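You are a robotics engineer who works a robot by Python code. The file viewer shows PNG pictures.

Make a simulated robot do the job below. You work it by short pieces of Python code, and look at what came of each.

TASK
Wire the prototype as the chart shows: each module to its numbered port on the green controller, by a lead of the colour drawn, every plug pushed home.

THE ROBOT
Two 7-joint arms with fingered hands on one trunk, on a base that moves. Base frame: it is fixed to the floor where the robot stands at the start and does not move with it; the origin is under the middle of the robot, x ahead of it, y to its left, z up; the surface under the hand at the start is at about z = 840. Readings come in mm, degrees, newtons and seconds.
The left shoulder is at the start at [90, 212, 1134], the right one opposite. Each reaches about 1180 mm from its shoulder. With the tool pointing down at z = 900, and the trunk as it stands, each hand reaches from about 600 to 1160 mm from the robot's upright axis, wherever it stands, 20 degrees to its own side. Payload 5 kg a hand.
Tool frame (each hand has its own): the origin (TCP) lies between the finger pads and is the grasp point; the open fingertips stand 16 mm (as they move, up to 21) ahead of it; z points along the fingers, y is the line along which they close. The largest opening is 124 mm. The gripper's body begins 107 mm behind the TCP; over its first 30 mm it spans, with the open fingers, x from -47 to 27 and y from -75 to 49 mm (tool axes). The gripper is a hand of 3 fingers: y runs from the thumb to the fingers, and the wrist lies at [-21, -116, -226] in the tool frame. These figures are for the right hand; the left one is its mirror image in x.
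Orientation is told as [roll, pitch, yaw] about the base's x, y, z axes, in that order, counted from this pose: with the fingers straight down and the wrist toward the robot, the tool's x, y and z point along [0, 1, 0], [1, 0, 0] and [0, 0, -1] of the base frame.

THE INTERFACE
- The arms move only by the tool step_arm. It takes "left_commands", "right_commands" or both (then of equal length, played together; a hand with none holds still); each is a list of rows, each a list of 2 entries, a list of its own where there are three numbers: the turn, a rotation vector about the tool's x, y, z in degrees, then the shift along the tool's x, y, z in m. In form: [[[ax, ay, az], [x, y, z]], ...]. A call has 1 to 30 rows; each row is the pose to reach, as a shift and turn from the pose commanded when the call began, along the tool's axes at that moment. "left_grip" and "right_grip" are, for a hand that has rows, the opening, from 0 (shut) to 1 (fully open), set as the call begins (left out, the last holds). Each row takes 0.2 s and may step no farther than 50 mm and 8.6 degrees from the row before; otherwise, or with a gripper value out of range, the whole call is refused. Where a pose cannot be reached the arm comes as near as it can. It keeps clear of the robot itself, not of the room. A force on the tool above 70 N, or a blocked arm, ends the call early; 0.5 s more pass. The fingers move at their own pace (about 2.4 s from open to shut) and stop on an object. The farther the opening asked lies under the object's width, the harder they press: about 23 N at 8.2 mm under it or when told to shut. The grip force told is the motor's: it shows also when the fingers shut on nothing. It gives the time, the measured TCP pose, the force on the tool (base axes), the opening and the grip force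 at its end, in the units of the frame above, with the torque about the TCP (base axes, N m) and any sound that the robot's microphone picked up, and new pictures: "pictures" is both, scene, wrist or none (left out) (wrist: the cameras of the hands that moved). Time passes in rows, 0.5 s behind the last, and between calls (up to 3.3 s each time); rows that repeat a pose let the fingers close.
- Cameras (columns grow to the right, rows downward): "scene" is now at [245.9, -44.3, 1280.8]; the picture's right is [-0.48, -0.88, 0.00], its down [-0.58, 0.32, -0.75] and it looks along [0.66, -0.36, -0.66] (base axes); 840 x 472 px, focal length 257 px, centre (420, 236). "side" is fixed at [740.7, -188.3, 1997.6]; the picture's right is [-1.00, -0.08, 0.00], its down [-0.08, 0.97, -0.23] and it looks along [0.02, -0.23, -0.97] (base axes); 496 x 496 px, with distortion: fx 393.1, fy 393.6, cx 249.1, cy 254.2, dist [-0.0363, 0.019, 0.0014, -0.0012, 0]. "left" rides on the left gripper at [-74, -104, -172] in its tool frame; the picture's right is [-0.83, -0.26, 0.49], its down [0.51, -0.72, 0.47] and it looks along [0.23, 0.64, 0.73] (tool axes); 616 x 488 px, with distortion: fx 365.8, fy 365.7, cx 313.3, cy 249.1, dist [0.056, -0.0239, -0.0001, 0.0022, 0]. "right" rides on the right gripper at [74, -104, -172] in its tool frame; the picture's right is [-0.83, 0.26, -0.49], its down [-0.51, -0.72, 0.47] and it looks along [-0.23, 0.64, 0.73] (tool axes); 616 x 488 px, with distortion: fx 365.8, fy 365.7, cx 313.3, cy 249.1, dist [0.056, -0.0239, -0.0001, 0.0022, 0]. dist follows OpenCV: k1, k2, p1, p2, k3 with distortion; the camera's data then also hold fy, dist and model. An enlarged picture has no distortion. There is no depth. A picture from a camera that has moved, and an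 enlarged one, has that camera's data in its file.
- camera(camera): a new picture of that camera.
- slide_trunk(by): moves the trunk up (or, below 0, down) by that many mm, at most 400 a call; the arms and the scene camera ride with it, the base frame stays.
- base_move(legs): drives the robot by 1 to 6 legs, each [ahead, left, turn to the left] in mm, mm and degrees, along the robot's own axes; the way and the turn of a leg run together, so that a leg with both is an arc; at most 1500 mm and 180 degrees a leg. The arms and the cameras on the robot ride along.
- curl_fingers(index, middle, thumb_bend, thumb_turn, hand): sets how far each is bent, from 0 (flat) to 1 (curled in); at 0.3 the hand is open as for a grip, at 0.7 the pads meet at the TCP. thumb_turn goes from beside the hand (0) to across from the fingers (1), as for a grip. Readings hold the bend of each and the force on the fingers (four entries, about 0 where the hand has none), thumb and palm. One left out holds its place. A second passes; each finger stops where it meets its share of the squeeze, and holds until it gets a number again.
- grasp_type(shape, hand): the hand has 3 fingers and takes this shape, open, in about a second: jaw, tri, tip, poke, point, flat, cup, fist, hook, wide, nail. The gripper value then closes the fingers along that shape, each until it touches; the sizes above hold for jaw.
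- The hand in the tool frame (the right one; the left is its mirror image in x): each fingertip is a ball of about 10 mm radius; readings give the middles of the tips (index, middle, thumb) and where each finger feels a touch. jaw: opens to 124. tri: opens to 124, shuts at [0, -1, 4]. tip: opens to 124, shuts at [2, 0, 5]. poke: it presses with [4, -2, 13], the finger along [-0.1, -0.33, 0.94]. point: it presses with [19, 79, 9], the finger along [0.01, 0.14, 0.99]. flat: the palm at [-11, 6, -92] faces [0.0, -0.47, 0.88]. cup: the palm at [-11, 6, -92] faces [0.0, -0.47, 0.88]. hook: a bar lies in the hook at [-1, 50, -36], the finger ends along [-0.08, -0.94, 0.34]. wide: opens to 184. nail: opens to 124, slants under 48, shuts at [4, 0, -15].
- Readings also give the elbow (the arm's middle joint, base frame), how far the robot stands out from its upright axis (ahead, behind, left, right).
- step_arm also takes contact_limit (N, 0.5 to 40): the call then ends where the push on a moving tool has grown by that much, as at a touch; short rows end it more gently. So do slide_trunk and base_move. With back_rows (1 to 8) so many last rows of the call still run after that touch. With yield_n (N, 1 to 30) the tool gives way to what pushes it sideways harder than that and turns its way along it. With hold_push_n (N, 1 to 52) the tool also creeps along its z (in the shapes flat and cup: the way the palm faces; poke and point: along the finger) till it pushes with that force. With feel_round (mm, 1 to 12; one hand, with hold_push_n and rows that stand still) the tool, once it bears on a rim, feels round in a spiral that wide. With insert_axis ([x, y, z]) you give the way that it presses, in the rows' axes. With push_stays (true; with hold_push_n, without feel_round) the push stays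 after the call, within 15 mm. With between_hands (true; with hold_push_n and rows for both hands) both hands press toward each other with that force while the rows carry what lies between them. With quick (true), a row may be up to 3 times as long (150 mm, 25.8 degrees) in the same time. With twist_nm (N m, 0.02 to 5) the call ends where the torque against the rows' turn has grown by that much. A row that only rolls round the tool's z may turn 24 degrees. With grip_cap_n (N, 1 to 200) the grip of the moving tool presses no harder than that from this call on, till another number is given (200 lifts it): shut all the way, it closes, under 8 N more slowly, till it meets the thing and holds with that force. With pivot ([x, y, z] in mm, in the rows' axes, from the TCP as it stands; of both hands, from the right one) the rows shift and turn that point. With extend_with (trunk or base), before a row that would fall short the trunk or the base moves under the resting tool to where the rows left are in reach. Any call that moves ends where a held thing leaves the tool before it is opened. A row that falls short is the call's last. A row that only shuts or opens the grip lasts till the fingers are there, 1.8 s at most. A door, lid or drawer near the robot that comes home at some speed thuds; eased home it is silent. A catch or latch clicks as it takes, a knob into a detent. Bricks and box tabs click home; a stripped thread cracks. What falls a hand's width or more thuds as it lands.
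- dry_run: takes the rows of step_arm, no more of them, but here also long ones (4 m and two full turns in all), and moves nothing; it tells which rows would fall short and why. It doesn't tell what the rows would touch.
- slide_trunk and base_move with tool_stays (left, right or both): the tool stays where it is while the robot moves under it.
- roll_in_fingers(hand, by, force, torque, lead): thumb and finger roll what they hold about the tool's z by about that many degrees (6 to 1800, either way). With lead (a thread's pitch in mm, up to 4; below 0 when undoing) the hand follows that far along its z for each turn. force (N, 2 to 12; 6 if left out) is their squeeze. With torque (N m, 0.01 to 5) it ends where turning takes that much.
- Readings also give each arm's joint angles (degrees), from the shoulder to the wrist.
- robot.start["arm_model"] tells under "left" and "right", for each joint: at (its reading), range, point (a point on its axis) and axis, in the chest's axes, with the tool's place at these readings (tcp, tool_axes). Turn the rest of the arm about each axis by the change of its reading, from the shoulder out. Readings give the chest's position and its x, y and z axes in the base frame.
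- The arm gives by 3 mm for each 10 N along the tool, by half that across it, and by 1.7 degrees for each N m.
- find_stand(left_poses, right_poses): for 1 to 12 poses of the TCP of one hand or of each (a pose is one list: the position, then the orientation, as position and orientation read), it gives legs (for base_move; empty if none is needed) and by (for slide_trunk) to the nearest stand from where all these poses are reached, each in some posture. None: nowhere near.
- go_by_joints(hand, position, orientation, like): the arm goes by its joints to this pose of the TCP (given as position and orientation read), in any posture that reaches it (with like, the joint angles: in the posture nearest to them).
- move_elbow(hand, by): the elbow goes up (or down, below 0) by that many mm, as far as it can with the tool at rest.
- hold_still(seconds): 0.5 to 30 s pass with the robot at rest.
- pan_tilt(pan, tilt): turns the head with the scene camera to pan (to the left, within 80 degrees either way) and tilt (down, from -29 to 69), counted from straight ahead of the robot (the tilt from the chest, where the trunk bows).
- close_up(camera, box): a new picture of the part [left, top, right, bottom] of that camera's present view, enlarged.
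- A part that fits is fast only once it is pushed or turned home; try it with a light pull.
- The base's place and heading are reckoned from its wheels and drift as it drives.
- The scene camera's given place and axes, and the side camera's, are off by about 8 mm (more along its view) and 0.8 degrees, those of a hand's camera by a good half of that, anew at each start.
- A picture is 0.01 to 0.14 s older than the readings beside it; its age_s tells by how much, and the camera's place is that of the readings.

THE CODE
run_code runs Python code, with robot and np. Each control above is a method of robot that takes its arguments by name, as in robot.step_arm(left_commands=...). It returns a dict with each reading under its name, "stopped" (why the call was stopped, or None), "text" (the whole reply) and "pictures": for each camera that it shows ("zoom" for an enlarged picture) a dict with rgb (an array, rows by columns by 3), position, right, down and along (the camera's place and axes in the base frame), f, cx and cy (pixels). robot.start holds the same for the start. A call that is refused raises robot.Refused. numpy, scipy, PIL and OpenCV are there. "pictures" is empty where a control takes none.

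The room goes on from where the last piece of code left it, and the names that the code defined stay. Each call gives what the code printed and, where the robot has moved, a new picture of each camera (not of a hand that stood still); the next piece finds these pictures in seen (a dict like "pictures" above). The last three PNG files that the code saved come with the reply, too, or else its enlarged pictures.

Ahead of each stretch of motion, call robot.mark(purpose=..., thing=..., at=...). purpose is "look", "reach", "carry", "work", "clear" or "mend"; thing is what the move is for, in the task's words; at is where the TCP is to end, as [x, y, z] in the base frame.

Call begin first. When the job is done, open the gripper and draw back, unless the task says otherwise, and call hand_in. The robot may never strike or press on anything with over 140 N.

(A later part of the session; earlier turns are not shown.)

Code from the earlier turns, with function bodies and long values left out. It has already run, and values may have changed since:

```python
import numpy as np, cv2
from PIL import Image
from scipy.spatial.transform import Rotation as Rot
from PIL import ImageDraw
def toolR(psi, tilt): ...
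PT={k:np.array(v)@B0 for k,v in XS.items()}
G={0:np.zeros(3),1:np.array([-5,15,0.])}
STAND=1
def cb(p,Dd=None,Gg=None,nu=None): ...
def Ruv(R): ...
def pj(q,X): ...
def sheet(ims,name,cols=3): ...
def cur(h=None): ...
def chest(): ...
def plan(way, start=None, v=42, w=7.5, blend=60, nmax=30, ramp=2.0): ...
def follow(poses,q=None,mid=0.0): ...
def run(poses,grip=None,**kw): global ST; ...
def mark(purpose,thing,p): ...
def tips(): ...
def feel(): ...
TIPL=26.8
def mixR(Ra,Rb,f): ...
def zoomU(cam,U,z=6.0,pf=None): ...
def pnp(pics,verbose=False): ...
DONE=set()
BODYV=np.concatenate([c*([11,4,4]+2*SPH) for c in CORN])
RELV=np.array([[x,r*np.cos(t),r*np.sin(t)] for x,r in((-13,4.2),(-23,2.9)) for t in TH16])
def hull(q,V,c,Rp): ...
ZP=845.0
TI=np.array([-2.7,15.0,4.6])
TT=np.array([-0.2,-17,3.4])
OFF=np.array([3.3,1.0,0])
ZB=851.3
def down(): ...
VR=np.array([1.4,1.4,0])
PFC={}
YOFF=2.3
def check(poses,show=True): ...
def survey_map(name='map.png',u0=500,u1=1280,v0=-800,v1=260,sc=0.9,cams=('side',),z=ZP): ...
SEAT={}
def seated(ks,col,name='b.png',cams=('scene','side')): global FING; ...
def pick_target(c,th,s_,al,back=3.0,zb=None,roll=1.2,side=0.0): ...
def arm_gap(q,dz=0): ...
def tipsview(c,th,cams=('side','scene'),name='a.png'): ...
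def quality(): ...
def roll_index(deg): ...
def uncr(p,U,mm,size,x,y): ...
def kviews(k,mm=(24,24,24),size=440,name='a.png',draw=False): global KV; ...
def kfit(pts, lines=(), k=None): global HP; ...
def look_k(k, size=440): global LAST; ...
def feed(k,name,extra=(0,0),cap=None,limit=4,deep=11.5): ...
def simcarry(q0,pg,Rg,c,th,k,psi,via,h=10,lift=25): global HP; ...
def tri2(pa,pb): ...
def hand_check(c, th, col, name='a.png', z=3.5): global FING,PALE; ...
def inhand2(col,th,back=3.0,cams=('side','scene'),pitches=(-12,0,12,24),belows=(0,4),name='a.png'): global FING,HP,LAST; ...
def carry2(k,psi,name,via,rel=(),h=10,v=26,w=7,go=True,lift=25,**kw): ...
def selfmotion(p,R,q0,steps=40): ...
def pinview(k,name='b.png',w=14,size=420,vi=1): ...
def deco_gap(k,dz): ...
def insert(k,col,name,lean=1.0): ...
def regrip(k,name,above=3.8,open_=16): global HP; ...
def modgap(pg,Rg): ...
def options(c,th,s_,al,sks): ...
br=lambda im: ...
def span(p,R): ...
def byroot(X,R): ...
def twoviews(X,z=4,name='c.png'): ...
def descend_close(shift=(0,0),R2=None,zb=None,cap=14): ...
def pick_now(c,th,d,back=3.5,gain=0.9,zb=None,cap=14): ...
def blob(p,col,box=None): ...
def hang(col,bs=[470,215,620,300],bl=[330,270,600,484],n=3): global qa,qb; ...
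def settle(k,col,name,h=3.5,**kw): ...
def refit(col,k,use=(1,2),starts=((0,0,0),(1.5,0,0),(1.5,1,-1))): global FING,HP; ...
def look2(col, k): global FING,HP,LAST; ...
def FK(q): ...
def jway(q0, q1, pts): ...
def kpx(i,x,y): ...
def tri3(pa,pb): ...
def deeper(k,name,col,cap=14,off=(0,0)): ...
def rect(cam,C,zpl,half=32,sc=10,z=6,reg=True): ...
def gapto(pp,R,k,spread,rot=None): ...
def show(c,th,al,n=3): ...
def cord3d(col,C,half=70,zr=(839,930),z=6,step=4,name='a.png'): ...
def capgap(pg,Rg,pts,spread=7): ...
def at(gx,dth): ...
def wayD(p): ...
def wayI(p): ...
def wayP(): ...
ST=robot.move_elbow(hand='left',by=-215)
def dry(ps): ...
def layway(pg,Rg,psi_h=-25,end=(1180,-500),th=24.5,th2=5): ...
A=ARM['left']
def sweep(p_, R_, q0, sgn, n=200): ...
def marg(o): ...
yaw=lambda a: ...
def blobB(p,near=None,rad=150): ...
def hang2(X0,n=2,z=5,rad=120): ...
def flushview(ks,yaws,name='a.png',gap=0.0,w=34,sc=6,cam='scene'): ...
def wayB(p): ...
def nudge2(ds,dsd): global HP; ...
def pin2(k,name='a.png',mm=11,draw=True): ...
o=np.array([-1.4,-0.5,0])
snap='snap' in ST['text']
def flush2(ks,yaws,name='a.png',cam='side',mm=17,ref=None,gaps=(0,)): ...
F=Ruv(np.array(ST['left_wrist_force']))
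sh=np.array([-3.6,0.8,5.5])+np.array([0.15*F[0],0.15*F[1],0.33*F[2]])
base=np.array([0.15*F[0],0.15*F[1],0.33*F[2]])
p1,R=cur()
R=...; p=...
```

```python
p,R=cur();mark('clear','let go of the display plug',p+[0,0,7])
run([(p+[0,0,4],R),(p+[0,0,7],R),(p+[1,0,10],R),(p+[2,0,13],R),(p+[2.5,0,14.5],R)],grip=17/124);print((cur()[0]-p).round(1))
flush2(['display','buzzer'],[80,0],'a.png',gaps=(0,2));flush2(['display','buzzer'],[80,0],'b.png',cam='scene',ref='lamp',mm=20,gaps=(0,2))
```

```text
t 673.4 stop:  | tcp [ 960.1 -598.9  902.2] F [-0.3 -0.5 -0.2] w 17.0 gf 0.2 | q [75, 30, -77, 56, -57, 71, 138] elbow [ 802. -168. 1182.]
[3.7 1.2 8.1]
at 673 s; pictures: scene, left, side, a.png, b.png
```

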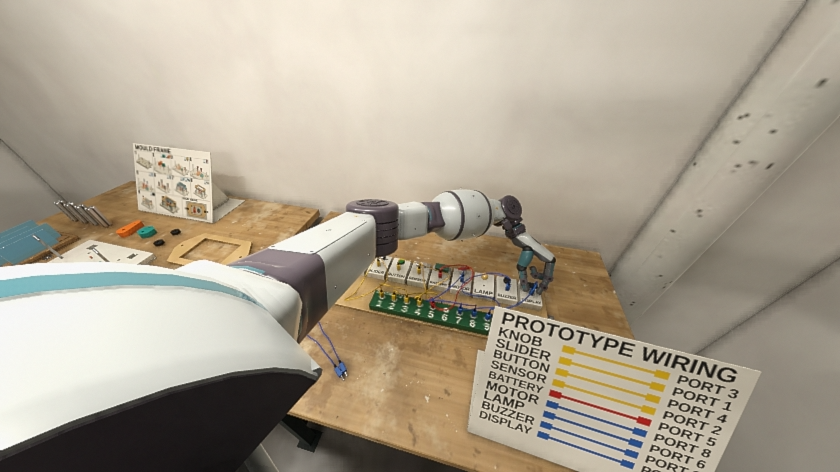

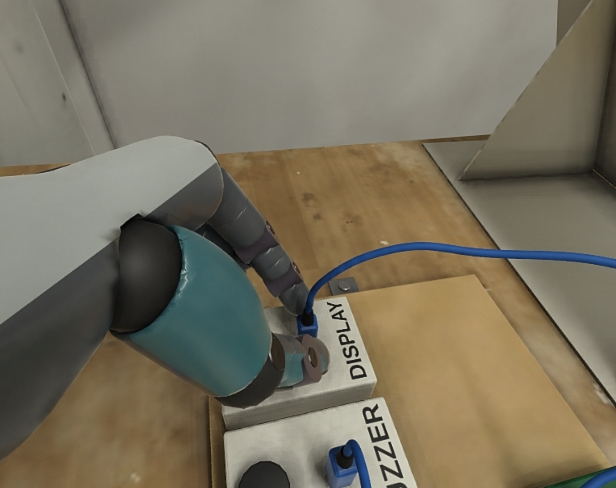

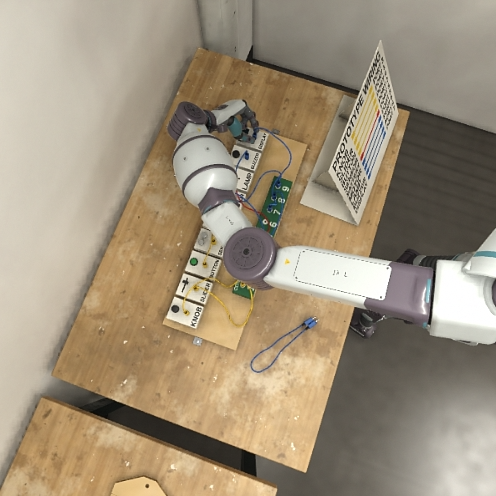

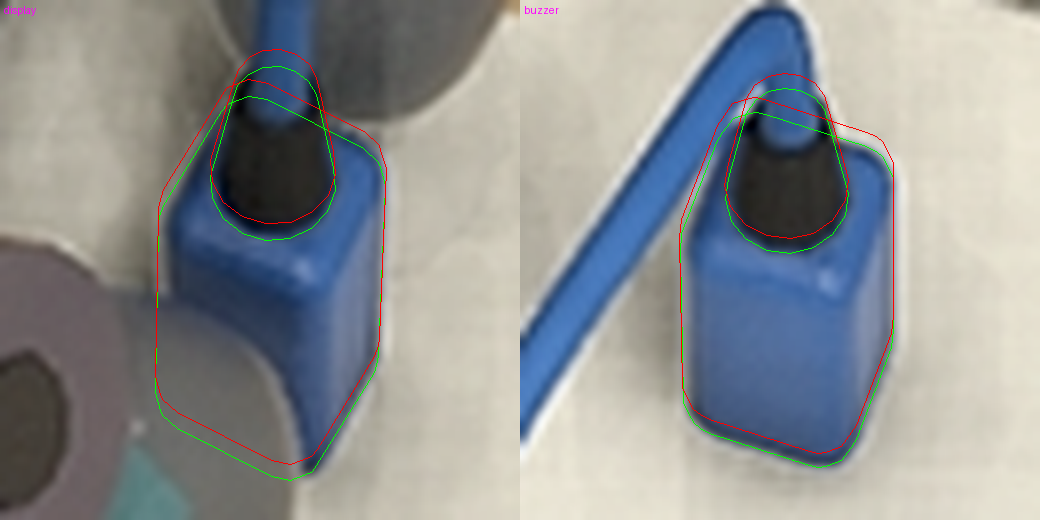

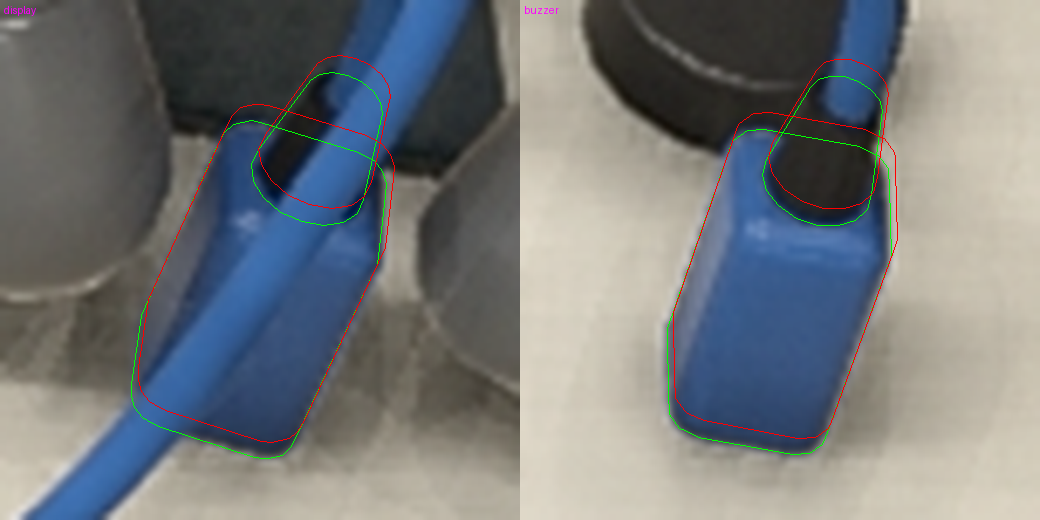

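```python
import inspect
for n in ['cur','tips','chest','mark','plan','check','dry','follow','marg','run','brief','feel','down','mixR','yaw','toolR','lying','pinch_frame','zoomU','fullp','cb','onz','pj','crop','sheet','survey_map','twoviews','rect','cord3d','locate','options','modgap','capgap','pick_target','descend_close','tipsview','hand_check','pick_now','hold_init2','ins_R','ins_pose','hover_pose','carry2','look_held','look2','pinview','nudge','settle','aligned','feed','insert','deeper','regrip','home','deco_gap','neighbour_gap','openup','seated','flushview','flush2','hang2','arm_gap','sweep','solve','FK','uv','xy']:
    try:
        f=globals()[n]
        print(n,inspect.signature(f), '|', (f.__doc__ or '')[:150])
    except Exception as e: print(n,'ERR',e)
print(cur())
print(PT)
```

```text
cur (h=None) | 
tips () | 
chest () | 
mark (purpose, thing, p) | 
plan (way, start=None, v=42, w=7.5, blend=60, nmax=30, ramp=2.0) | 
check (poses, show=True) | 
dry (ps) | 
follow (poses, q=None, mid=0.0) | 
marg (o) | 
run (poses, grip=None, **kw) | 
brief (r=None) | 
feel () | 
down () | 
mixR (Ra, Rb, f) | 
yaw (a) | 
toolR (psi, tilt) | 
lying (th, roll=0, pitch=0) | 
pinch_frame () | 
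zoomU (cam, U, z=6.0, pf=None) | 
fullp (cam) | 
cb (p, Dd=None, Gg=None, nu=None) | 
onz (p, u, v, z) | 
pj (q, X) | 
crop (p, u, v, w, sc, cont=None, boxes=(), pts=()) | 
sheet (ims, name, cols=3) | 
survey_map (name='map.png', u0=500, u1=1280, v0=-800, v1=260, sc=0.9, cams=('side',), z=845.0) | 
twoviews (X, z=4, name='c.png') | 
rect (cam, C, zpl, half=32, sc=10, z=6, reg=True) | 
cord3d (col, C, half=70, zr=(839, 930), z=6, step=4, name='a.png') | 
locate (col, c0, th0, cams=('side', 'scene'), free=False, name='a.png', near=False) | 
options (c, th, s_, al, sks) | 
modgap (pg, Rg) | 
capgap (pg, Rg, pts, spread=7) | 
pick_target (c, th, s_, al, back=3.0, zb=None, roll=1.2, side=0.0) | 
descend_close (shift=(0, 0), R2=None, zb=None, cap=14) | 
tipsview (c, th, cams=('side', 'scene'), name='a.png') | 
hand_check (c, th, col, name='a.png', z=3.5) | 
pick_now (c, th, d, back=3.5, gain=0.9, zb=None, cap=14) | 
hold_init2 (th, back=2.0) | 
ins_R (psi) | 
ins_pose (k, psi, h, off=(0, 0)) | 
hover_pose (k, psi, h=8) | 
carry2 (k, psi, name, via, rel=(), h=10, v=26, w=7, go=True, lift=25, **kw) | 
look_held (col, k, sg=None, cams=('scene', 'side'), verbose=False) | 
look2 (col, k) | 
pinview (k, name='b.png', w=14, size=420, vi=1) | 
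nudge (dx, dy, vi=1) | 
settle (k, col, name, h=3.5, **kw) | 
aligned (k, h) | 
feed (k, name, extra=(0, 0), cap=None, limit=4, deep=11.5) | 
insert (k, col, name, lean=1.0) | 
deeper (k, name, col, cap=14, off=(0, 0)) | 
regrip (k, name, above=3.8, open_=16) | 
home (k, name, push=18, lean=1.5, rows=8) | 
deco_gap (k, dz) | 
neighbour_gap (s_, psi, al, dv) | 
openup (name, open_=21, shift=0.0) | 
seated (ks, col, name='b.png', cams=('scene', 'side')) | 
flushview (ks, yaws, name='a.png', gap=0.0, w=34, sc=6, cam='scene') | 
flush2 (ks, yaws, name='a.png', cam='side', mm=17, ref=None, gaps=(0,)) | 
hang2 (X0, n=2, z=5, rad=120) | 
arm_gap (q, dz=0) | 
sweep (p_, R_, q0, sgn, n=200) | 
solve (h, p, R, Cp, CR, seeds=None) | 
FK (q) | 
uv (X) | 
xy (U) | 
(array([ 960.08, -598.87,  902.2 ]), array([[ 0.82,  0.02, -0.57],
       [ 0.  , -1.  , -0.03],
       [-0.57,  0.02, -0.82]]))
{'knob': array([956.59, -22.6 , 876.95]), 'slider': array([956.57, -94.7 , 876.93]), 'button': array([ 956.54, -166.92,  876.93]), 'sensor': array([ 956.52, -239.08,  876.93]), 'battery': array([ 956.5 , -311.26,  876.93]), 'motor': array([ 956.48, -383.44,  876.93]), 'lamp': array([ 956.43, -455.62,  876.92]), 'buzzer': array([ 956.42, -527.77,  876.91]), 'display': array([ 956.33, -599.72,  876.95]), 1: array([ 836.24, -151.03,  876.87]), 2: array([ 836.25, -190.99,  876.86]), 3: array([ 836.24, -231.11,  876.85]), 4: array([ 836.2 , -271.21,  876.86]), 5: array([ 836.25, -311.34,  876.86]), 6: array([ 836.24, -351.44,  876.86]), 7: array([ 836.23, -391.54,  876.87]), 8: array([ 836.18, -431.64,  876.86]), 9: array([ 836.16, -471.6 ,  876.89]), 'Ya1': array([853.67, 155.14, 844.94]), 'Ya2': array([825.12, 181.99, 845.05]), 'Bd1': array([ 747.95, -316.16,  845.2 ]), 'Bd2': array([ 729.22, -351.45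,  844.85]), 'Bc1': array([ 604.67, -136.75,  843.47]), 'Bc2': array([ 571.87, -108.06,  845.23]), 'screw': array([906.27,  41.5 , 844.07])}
at 673 s; pictures: none, as the robot has not moved
```

```python
PFC.clear()
survey_map('map.png',500,1280,-800,260,0.9)
twoviews([650,-60,845],z=4,name='c.png')
```

```text
at 673 s; pictures: map.png, c.png
```

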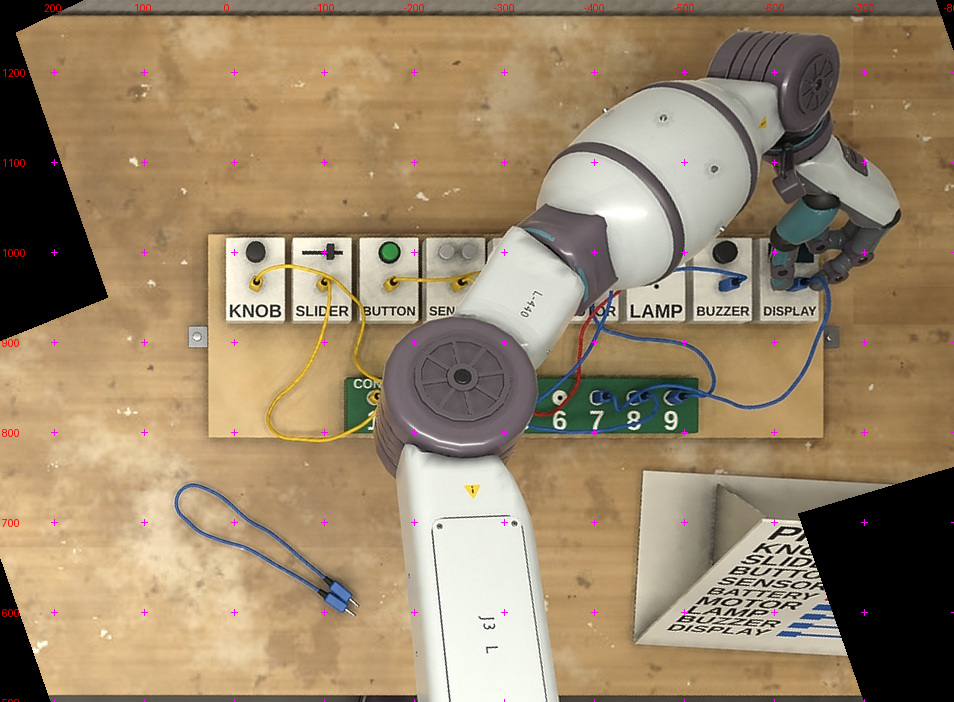

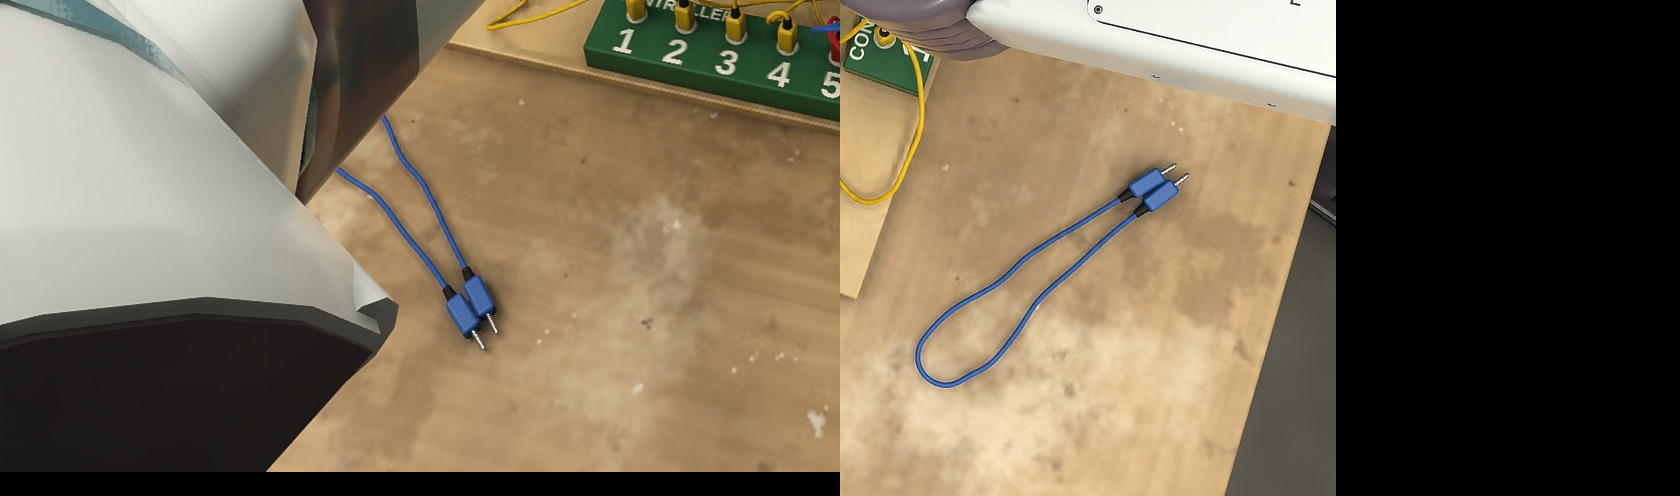

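```python
print(OFF,VR,ZP,ZB,TI,TT,YOFF,TIPL)
print(tips())
```

```text
[3.3 1.  0. ] [1.4 1.4 0. ] 845.0 851.3 [-2.7 15.   4.6] [ -0.2 -17.    3.4] 2.3 26.8
[[ -1.3  18.5   4.2]
 [ 12.9  -4.5 -57.4]
 [  0.4 -18.6   4.1]]
at 673 s; pictures: none, as the robot has not moved
```

```python
im=rect('side',np.array([670,-35.]),843,half=115,sc=4,z=5,reg=False);im.save('a.png')
im=rect('side',np.array([617,-115.]),849,half=40,sc=10,z=6,reg=False);im.save('b.png')
print(G[STAND],chest()[0], ST['left_joint angles'], np.degrees(A.lim).round())
```

```text
[-1.55 10.56  1.02] [ 257.33 -382.01 1366.  ] [74.8, 29.6, -76.7, 56.3, -57.0, 70.7, 137.8] [[ -66.  170.]
 [ -23.  147.]
 [-147.  147.]
 [   2.  144.]
 [-164.  164.]
 [-115.  115.]
 [-172.  172.]]
at 673 s; pictures: a.png, b.png
```

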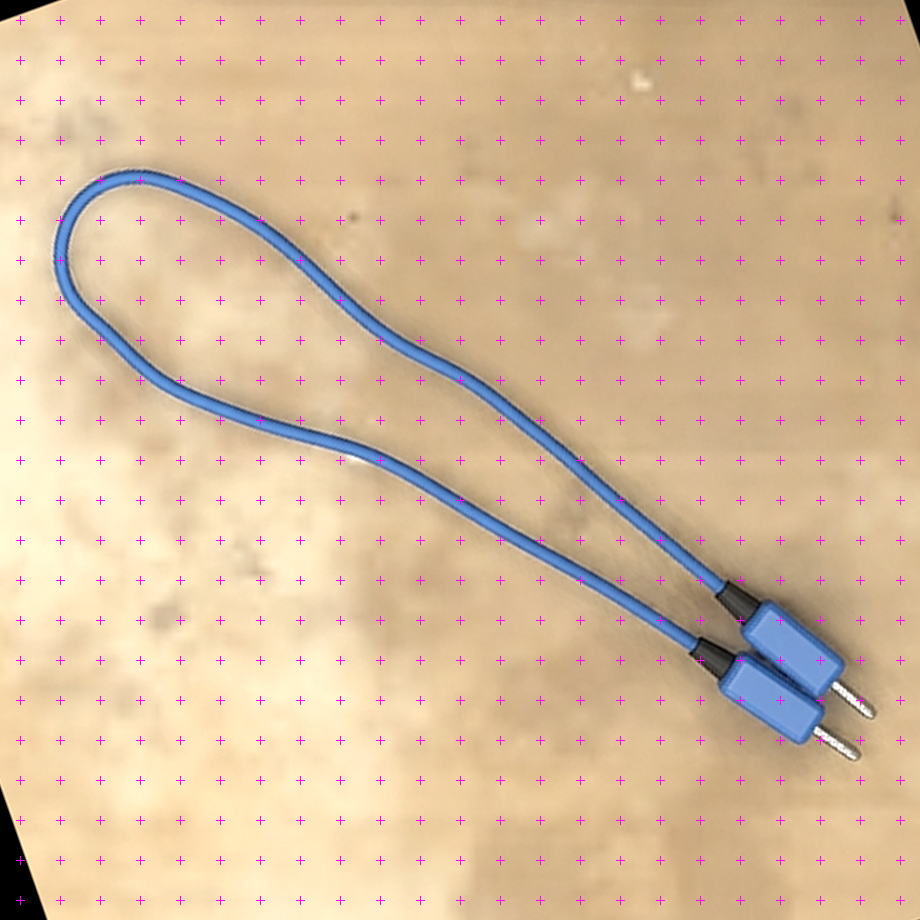

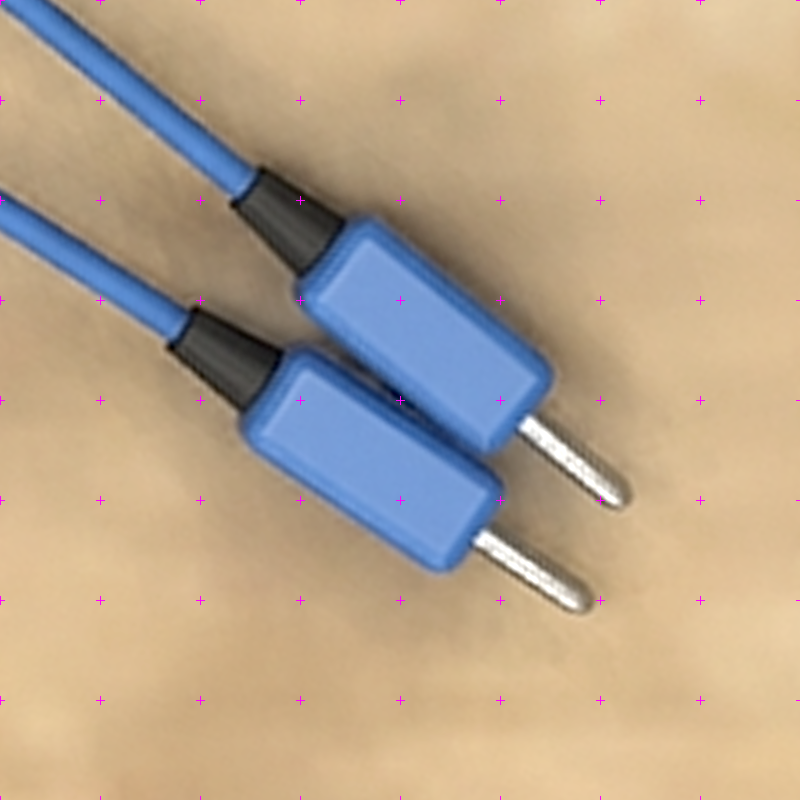

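```python
def dragR(psi,roll=8):
    # vertical hand, tool y at yaw psi, rolled so that the thumb is the lower tip
    R=toolR(psi,0);return R@Rot.from_euler('x',-roll,degrees=True).as_matrix()
Rd=dragR(-40)
print('down in tool',Rd.T@[0,0,-1.])
NAIL=np.array([0.4,-28.5,17.0])
def dragP(N,R,h=0): return np.array([N[0],N[1],840+h])-R@NAIL-OFF
N0=np.array([668,-40.]);N1=N0+125*np.array([np.cos(np.radians(148)),np.sin(np.radians(148))])
p,R=cur()
pa=p-20*R[:,2]
way=[(pa,R),(pa+[0,5,95],R),(np.array([860,-330,1045.]),mixR(R,Rd,0.45)),(np.array([715,-85,975.]),mixR(R,Rd,0.92)),(dragP(N0,Rd,55),Rd),(dragP(N0,Rd,22),Rd)]
ps=plan(way,v=40,w=7,blend=50,ramp=3);r=check(ps);o=follow(ps);print(marg(o),min(arm_gap(a[4])[0] for a in o))
for i in range(0,len(ps),2):print(ps[i][0].round(0),np.degrees(o[i][4]).round(0),o[i][5].round(0))
Rd1=dragR(-40)
ps2=plan([(dragP(N0,Rd),Rd),(dragP(N1,Rd1),Rd1)],start=ps[-1],v=15,blend=0);o2=follow(ps2,q=o[-1][4]);print(all(a[0] for a in o2),marg(o2),np.degrees(o2[-1][4]).round(0),o2[-1][5].round(0),np.min([a[2] for a in o2],0))
c2=np.array([602,-50,845.]);pg,Rg=pick_target(c2,-55,1,57,back=5,roll=0.5)
ps3=plan([(ps2[-1][0]+[0,0,50],Rd1),(pg+[0,0,50],Rg),(pg,Rg)],start=ps2[-1]);o3=follow(ps3,q=o2[-1][4]);print(all(a[0] for a in o3),marg(o3),np.degrees(o3[-1][4]).round(0),o3[-1][5].round(0),np.min([a[2] for a in o3],0))
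```

```text
down in tool [ 0.   -0.14  0.99]
23 rows; model ok False margin 0 arm clr(chart,table,wall) [218. 129. 115.] hand clr [192.  23. 116.] end q [ -2. 113. -65. 133. -69. -37. 146.] elbow [ 593.  197. 1509.]
dry: every row is in reach
[64, 23, 51, 6, 84, 41, 0] 126
[ 964. -599.  908.] [ 75.  29. -77.  56. -57.  71. 138.] [ 806. -171. 1182.]
[ 972. -596.  958.] [ 78.  31. -76.  59. -56.  73. 141.] [ 814. -160. 1205.]
[ 959. -565. 1017.] [ 81.  39. -76.  71. -58.  70. 149.] [ 813.  -98. 1234.]
[ 929. -492. 1026.] [ 80.  52. -77.  89. -62.  61. 157.] [ 783.    6. 1253.]
[ 898. -420. 1034.] [ 79.  64. -78. 103. -67.  54. 163.] [ 736.   92. 1279.]
[ 868. -348. 1043.] [ 78.  76. -78. 114. -72.  48. 168.] [ 674.  164. 1311.]
[ 830. -280. 1031.] [ 91.  88. -96. 123. -79.  39. 172.] [ 602.  218. 1349.]
[ 791. -214. 1012.] [ 21. 106. -41. 131. -79.  17. 172.] [ 561.  226. 1471.]
[ 752. -148.  993.] [  5. 122. -47. 136. -78. -12. 170.] [ 579.  166. 1590.]
[713. -85. 969.] [  3. 124. -60. 138. -74. -28. 160.] [ 578.  159. 1600.]
[685. -58. 909.] [ -1. 116. -66. 136. -70. -38. 149.] [ 591.  186. 1539.]
[684. -58. 883.] [ -2. 113. -65. 133. -69. -37. 146.] [ 593.  197. 1509.]
True [59, 35, 68, 11, 80, 63, 21] [ -7. 110. -79. 131. -84. -52. 151.] [ 594.  204. 1488.] [418.46 172.02 625.61]
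True [57, 31, 65, 9, 6, 52, 19] [  -9.  103.  -66.  112. -158.  -57.  114.] [ 591.  220. 1427.] [418.46  90.56 619.44]
at 673 s; pictures: scene, side
```

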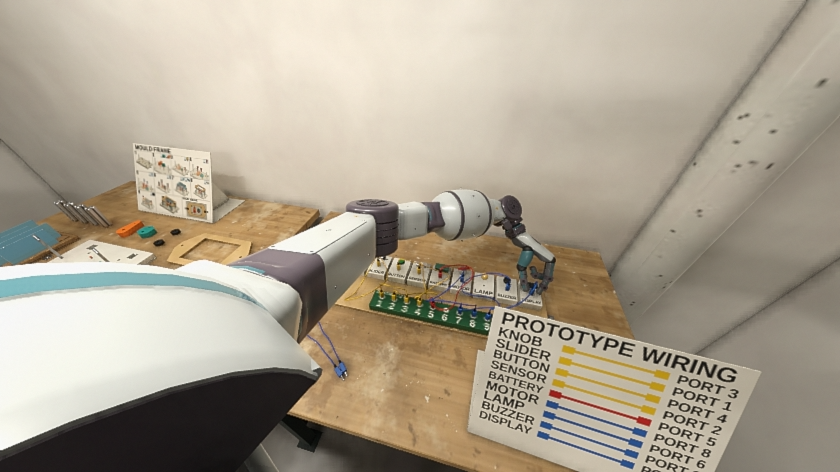

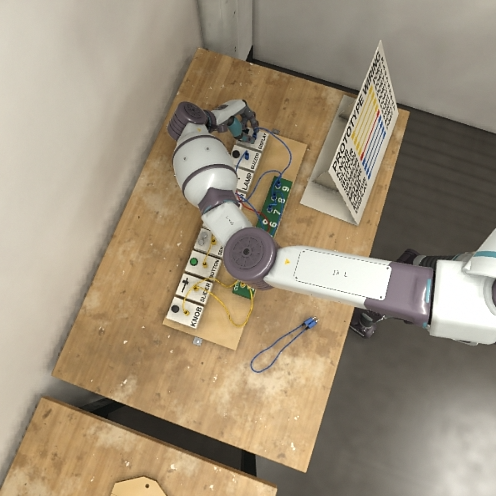

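```python
for psi in(-60,-80,-100,-120,-140):
    Rd=dragR(psi)
    way=[(pa,R),(pa+[0,5,95],R),(np.array([870,-330,1045.]),mixR(R,Rd,0.4)),(np.array([720,-85,965.]),mixR(R,Rd,0.9)),(dragP(N0,Rd,55),Rd),(dragP(N0,Rd,22),Rd)]
    ps=plan(way,v=40,w=7,blend=50,ramp=3);o=follow(ps)
    ps2=plan([(dragP(N0,Rd),Rd),(dragP(N1,Rd),Rd)],start=ps[-1],v=15,blend=0);o2=follow(ps2,q=o[-1][4])
    ps3=plan([(ps2[-1][0]+[0,0,50],Rd),(pg+[0,0,50],Rg),(pg,Rg)],start=ps2[-1]);o3=follow(ps3,q=o2[-1][4])
    print(psi)
    for oo in(o,o2,o3): print('  ',all(a[0] for a in oo),marg(oo),np.degrees(oo[-1][4]).round(0),oo[-1][5].round(0),np.min([a[2] for a in oo],0).round(0))
    allp=ps+ps2+ps3;print('  ',dry([allp[i] for i in np.linspace(0,len(allp)-1,30).round().astype(int)]))
```

```text
-60
   True [87, 30, 24, 13, 98, 41, 18] [  83.  116. -123.  129.  -51.   10.  102.] [ 383.  281. 1399.] [218. 129. 115.]
   True [77, 14, 12, 16, 113, 92, 71] [  93.  133. -135.  127.  -50.   23.   86.] [ 227.  263. 1379.] [418. 172. 609.]
   True [45, 2, 4, 13, 110, 37, 84] [ 125.  142. -143.  112.  -54.   78.    3.] [ 201.  220. 1187.] [418.  91. 639.]
   every row is in reach
-80
   True [89, 34, 34, 17, 104, 41, 24] [  72.  111. -113.  125.  -35.   24.   77.] [ 434.  274. 1415.] [218. 129. 115.]
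   True [91, 25, 19, 20, 129, 86, 96] [  79.  122. -128.  124.  -32.   29.   60.] [ 336.  278. 1428.] [418. 172. 567.]
   True [57, 15, 1, 16, 123, 48, 110] [ 113.  129. -146.  112.  -41.   66.   -8.] [ 267.  265. 1272.] [418.  91. 639.]
   every row is in reach
-100
   True [89, 38, 47, 21, 106, 41, 26] [  61.  106. -100.  121.  -37.   36.   67.] [ 482.  264. 1421.] [218. 129. 115.]
   True [108, 33, 32, 22, 127, 79, 105] [  62.  114. -115.  122.  -30.   36.   48.] [ 422.  271. 1452.] [418. 172. 526.]
   True [69, 24, 2, 18, 132, 55, 121] [ 101.  119. -145.  112.  -28.   59.  -20.] [ 339.  281. 1333.] [418.  91. 632.]
   every row is in reach
-120
   True [89, 42, 56, 23, 107, 41, 27] [ 55. 102. -91. 119. -45.  49.  63.] [ 514.  256. 1410.] [218. 129. 115.]
   True [116, 38, 44, 22, 119, 66, 109] [  52.  109. -103.  122.  -41.   44.   46.] [ 470.  262. 1453.] [418. 172. 489.]
   True [78, 28, 5, 18, 123, 58, 125] [  92.  114. -142.  112.  -18.   56.  -28.] [ 386.  282. 1363.] [418.  91. 595.]
   every row is in reach
-140
   True [89, 46, 61, 24, 107, 37, 28] [ 52.  98. -86. 118. -54.  62.  58.] [ 538.  249. 1390.] [218. 129. 115.]
   True [113, 41, 51, 22, 109, 53, 114] [ 47. 106. -96. 122. -54.  53.  45.] [ 497.  257. 1441.] [411. 115. 462.]
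   True [85, 30, 8, 18, 110, 59, 126] [  85.  111. -139.  112.  -13.   55.  -33.] [ 412.  280. 1376.] [418.  91. 568.]
   every row is in reach
at 673 s; pictures: scene, side
```

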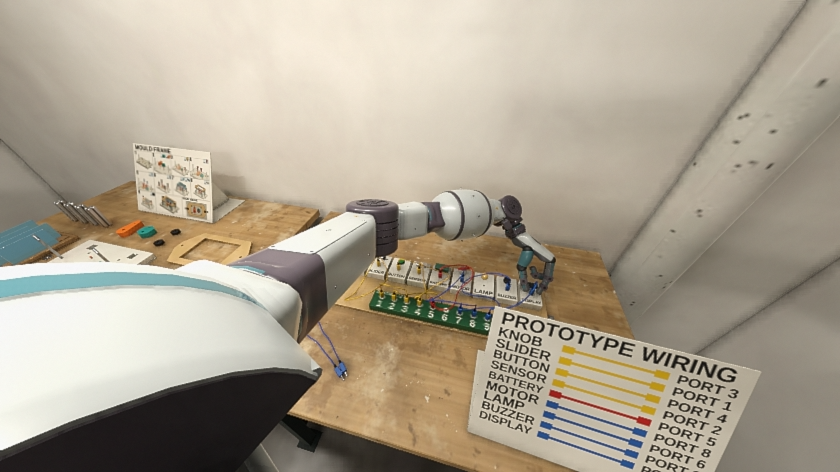

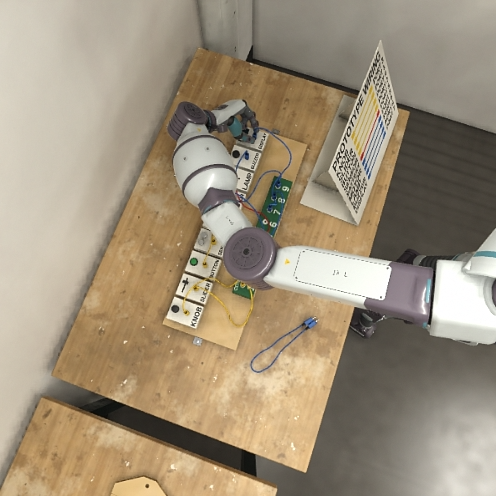

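```python
Rd=dragR(-116);N0=np.array([676,-32.])
p,R=cur();pa=p-20*R[:,2]
way=[(pa,R),(pa+[0,5,100],R),(np.array([870,-330,1050.]),mixR(R,Rd,0.4)),(np.array([705,-110,975.]),mixR(R,Rd,0.9)),(dragP(N0,Rd,70),Rd),(dragP(N0,Rd,24),Rd)]
ps=plan(way,v=38,w=7,blend=50,ramp=3.5);r=check(ps)
if 'every row is in reach' in r['text'] and len(ps)<=30:
    mark('reach','blue lead for the LAMP',ps[-1][0]);run(ps);feel()
twoviews([660,-50,850],z=5,name='c.png')
```

```text
25 rows; model ok True margin 22 arm clr(chart,table,wall) [218. 128. 115.] hand clr [169.  22. 116.] end q [ 57. 103. -93. 118. -43.  48.  63.] elbow [ 506.  258. 1412.]
dry: every row is in reach
t 679.5 stop:  | tcp [656.8 -57.8 886.5] F [0.8 0.3 0.4] w 16.6 gf 0.0 | q [56, 103, -93, 118, -43, 48, 64] elbow [ 504.  260. 1418.]
tips [[-1.3, 18.5, 4.2], [12.7, -5.8, -56.7], [0.4, -18.6, 4.1]] z [np.float64(884.8), np.float64(879.9)] forces [0.0, 0.1, 0.1, 0.1, 0.1, 0.0] touch None
at 680 s; pictures: scene, left, side, c.png
```

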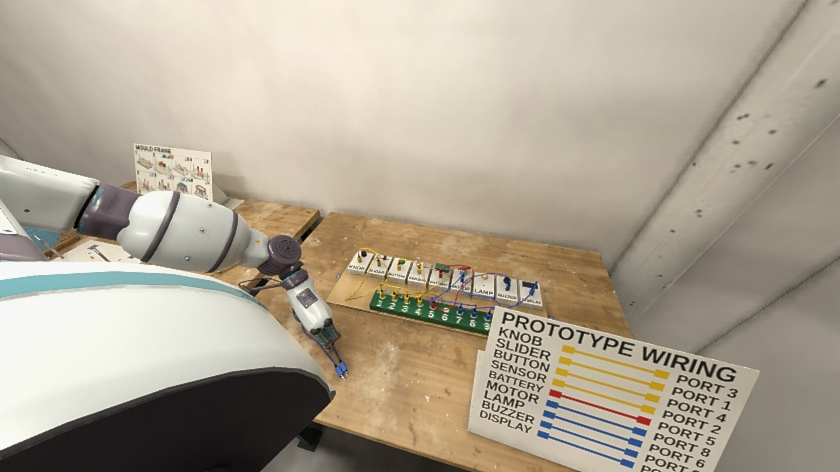

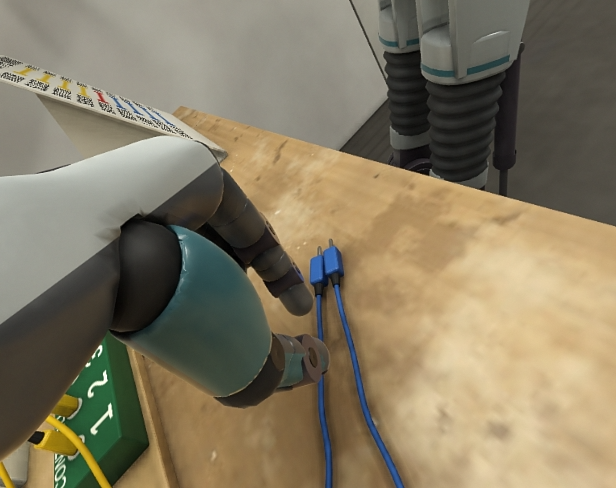

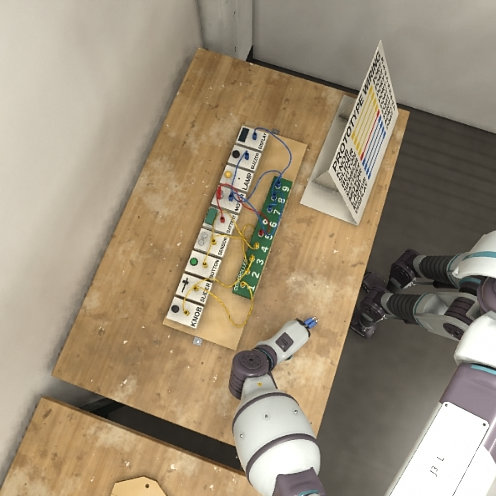

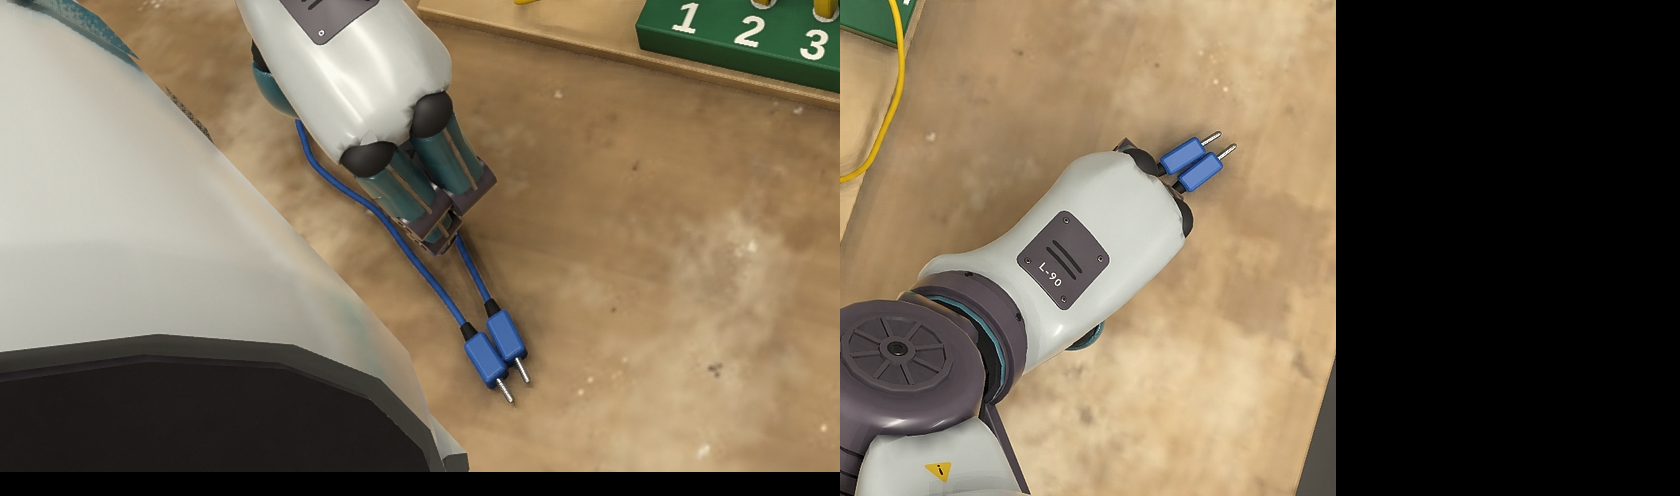

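```python
PFC.clear()
p,R=cur()
a=zoomU('left',np.array([668,-40,855.]),z=3);q=cb(a)
im=Image.fromarray(a['rgb']).resize((924,732));d=ImageDraw.Draw(im)
def dot(X,c,r=4):
    x,y=(pj(q,X)[0][0]+0.5)*1.5;d.ellipse([x-r,y-r,x+r,y+r],outline=c)
for X in([640,-65],[660,-35],[670,-15],[702,-15],[690,-35],[670,-65]):dot(np.r_[X,842.],(255,0,0))
dot(np.r_[N0,840.],(0,255,0),7);dot(p+OFF+R@tips()[2],(255,0,255));dot(p+OFF+R@tips()[0],(255,0,255))
im.save('a.png')
survey_map('map.png',740,1100,-720,80,1.5)
```

```text
at 680 s; pictures: a.png, map.png
```

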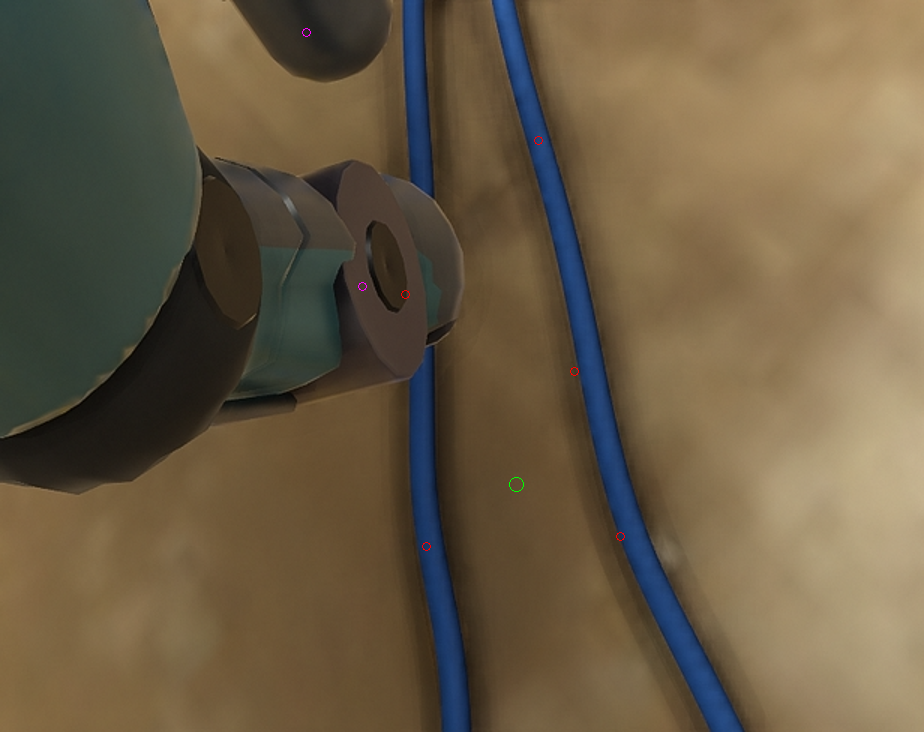

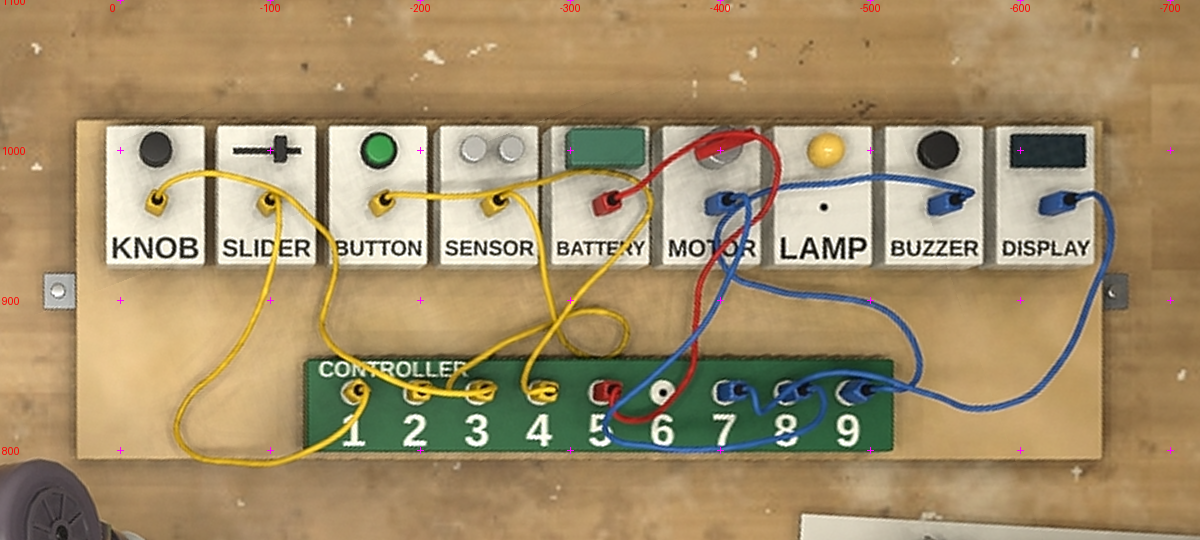

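```python
p,R=cur();pe=dragP(N0,Rd,0);mark('reach','blue lead for the LAMP',pe)
ps=[(dragP(N0,Rd,h),Rd) for h in(19,14,9,5.5,3.5,2,0.8,-0.3,-1.4,-2.5,-3.5)]
run(ps,grip=25/124,contact_limit=2.0);feel()
a=zoomU('left',np.array([668,-40,845.]),z=3);Image.fromarray(a['rgb']).save('a.png')
```

```text
t 682.4 stop: stopped in row 11 (left hand): the force on the tool changed by as much as  | tcp [661.4 -56.5 859.9] F [-0.8 -0.4  1.4] w 23.1 gf 0.0 | q [55, 100, -94, 116, -42, 46, 61] elbow [ 522.  256. 1399.]
tips [[-1.8, 21.8, 4.4], [12.7, -5.8, -56.7], [-0.4, -22.8, 3.2]] z [np.float64(858.6), np.float64(853.5)] forces [0.0, 0.0, 0.0, 0.0, 0.5, 0.1] touch [None, None, [-5.2, -27.3, 15.9]]
at 682 s; pictures: scene, left, side, a.png
```

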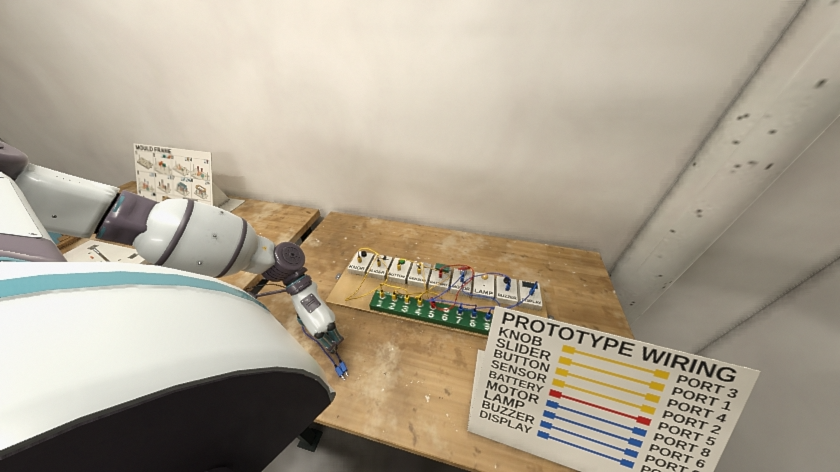

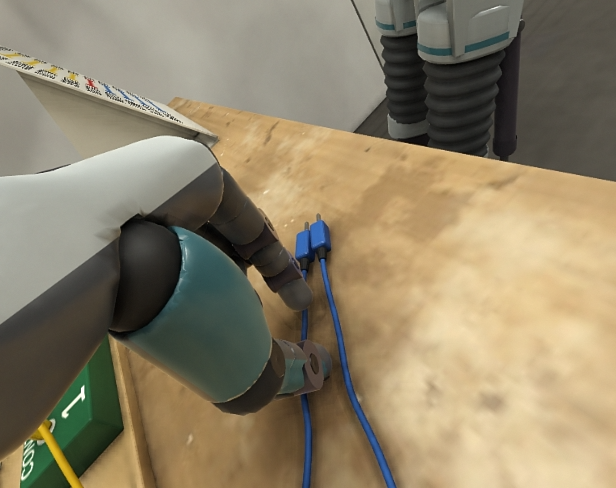

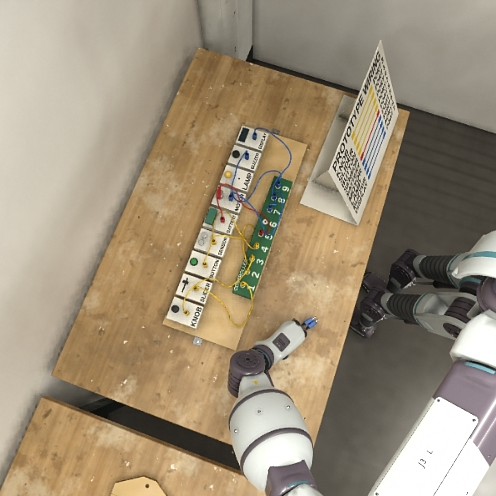

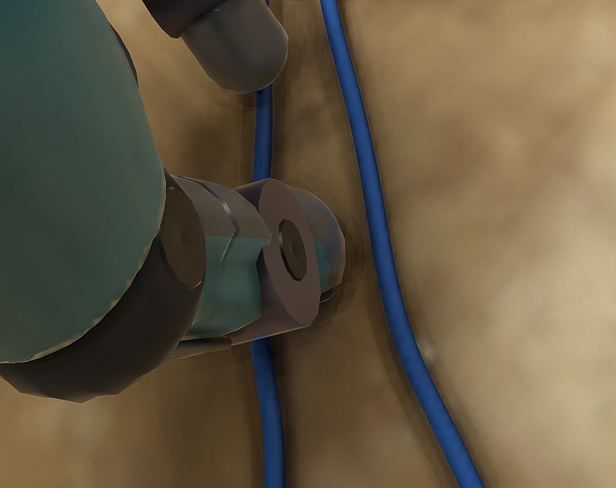

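```python
p,R=cur();dv=np.array([np.cos(np.radians(148)),np.sin(np.radians(148)),0])
ps=plan([(p+dv*85,R)],v=9,ramp=2.5);print(len(ps),dry(ps))
mark('work','blue lead for the LAMP',p+dv*135)
run(ps,hold_push_n=1.5,insert_axis=down());feel()
twoviews([625,-50,850],z=5,name='c.png')
```

```text
12 every row is in reach
t 685.3 stop:  | tcp [591.9 -10.2 859.6] F [ 0.5 -0.3  0.6] w 25.4 gf 0.1 | q [52, 107, -100, 119, -38, 44, 50] elbow [ 483.  260. 1442.]
tips [[-1.8, 21.8, 4.4], [12.7, -5.8, -56.7], [-0.7, -23.8, 3.0]] z [np.float64(858.3), np.float64(853.3)] forces [0.0, 0.0, 0.1, 0.0, 0.1, 0.0] touch None
at 685 s; pictures: scene, left, side, c.png
```

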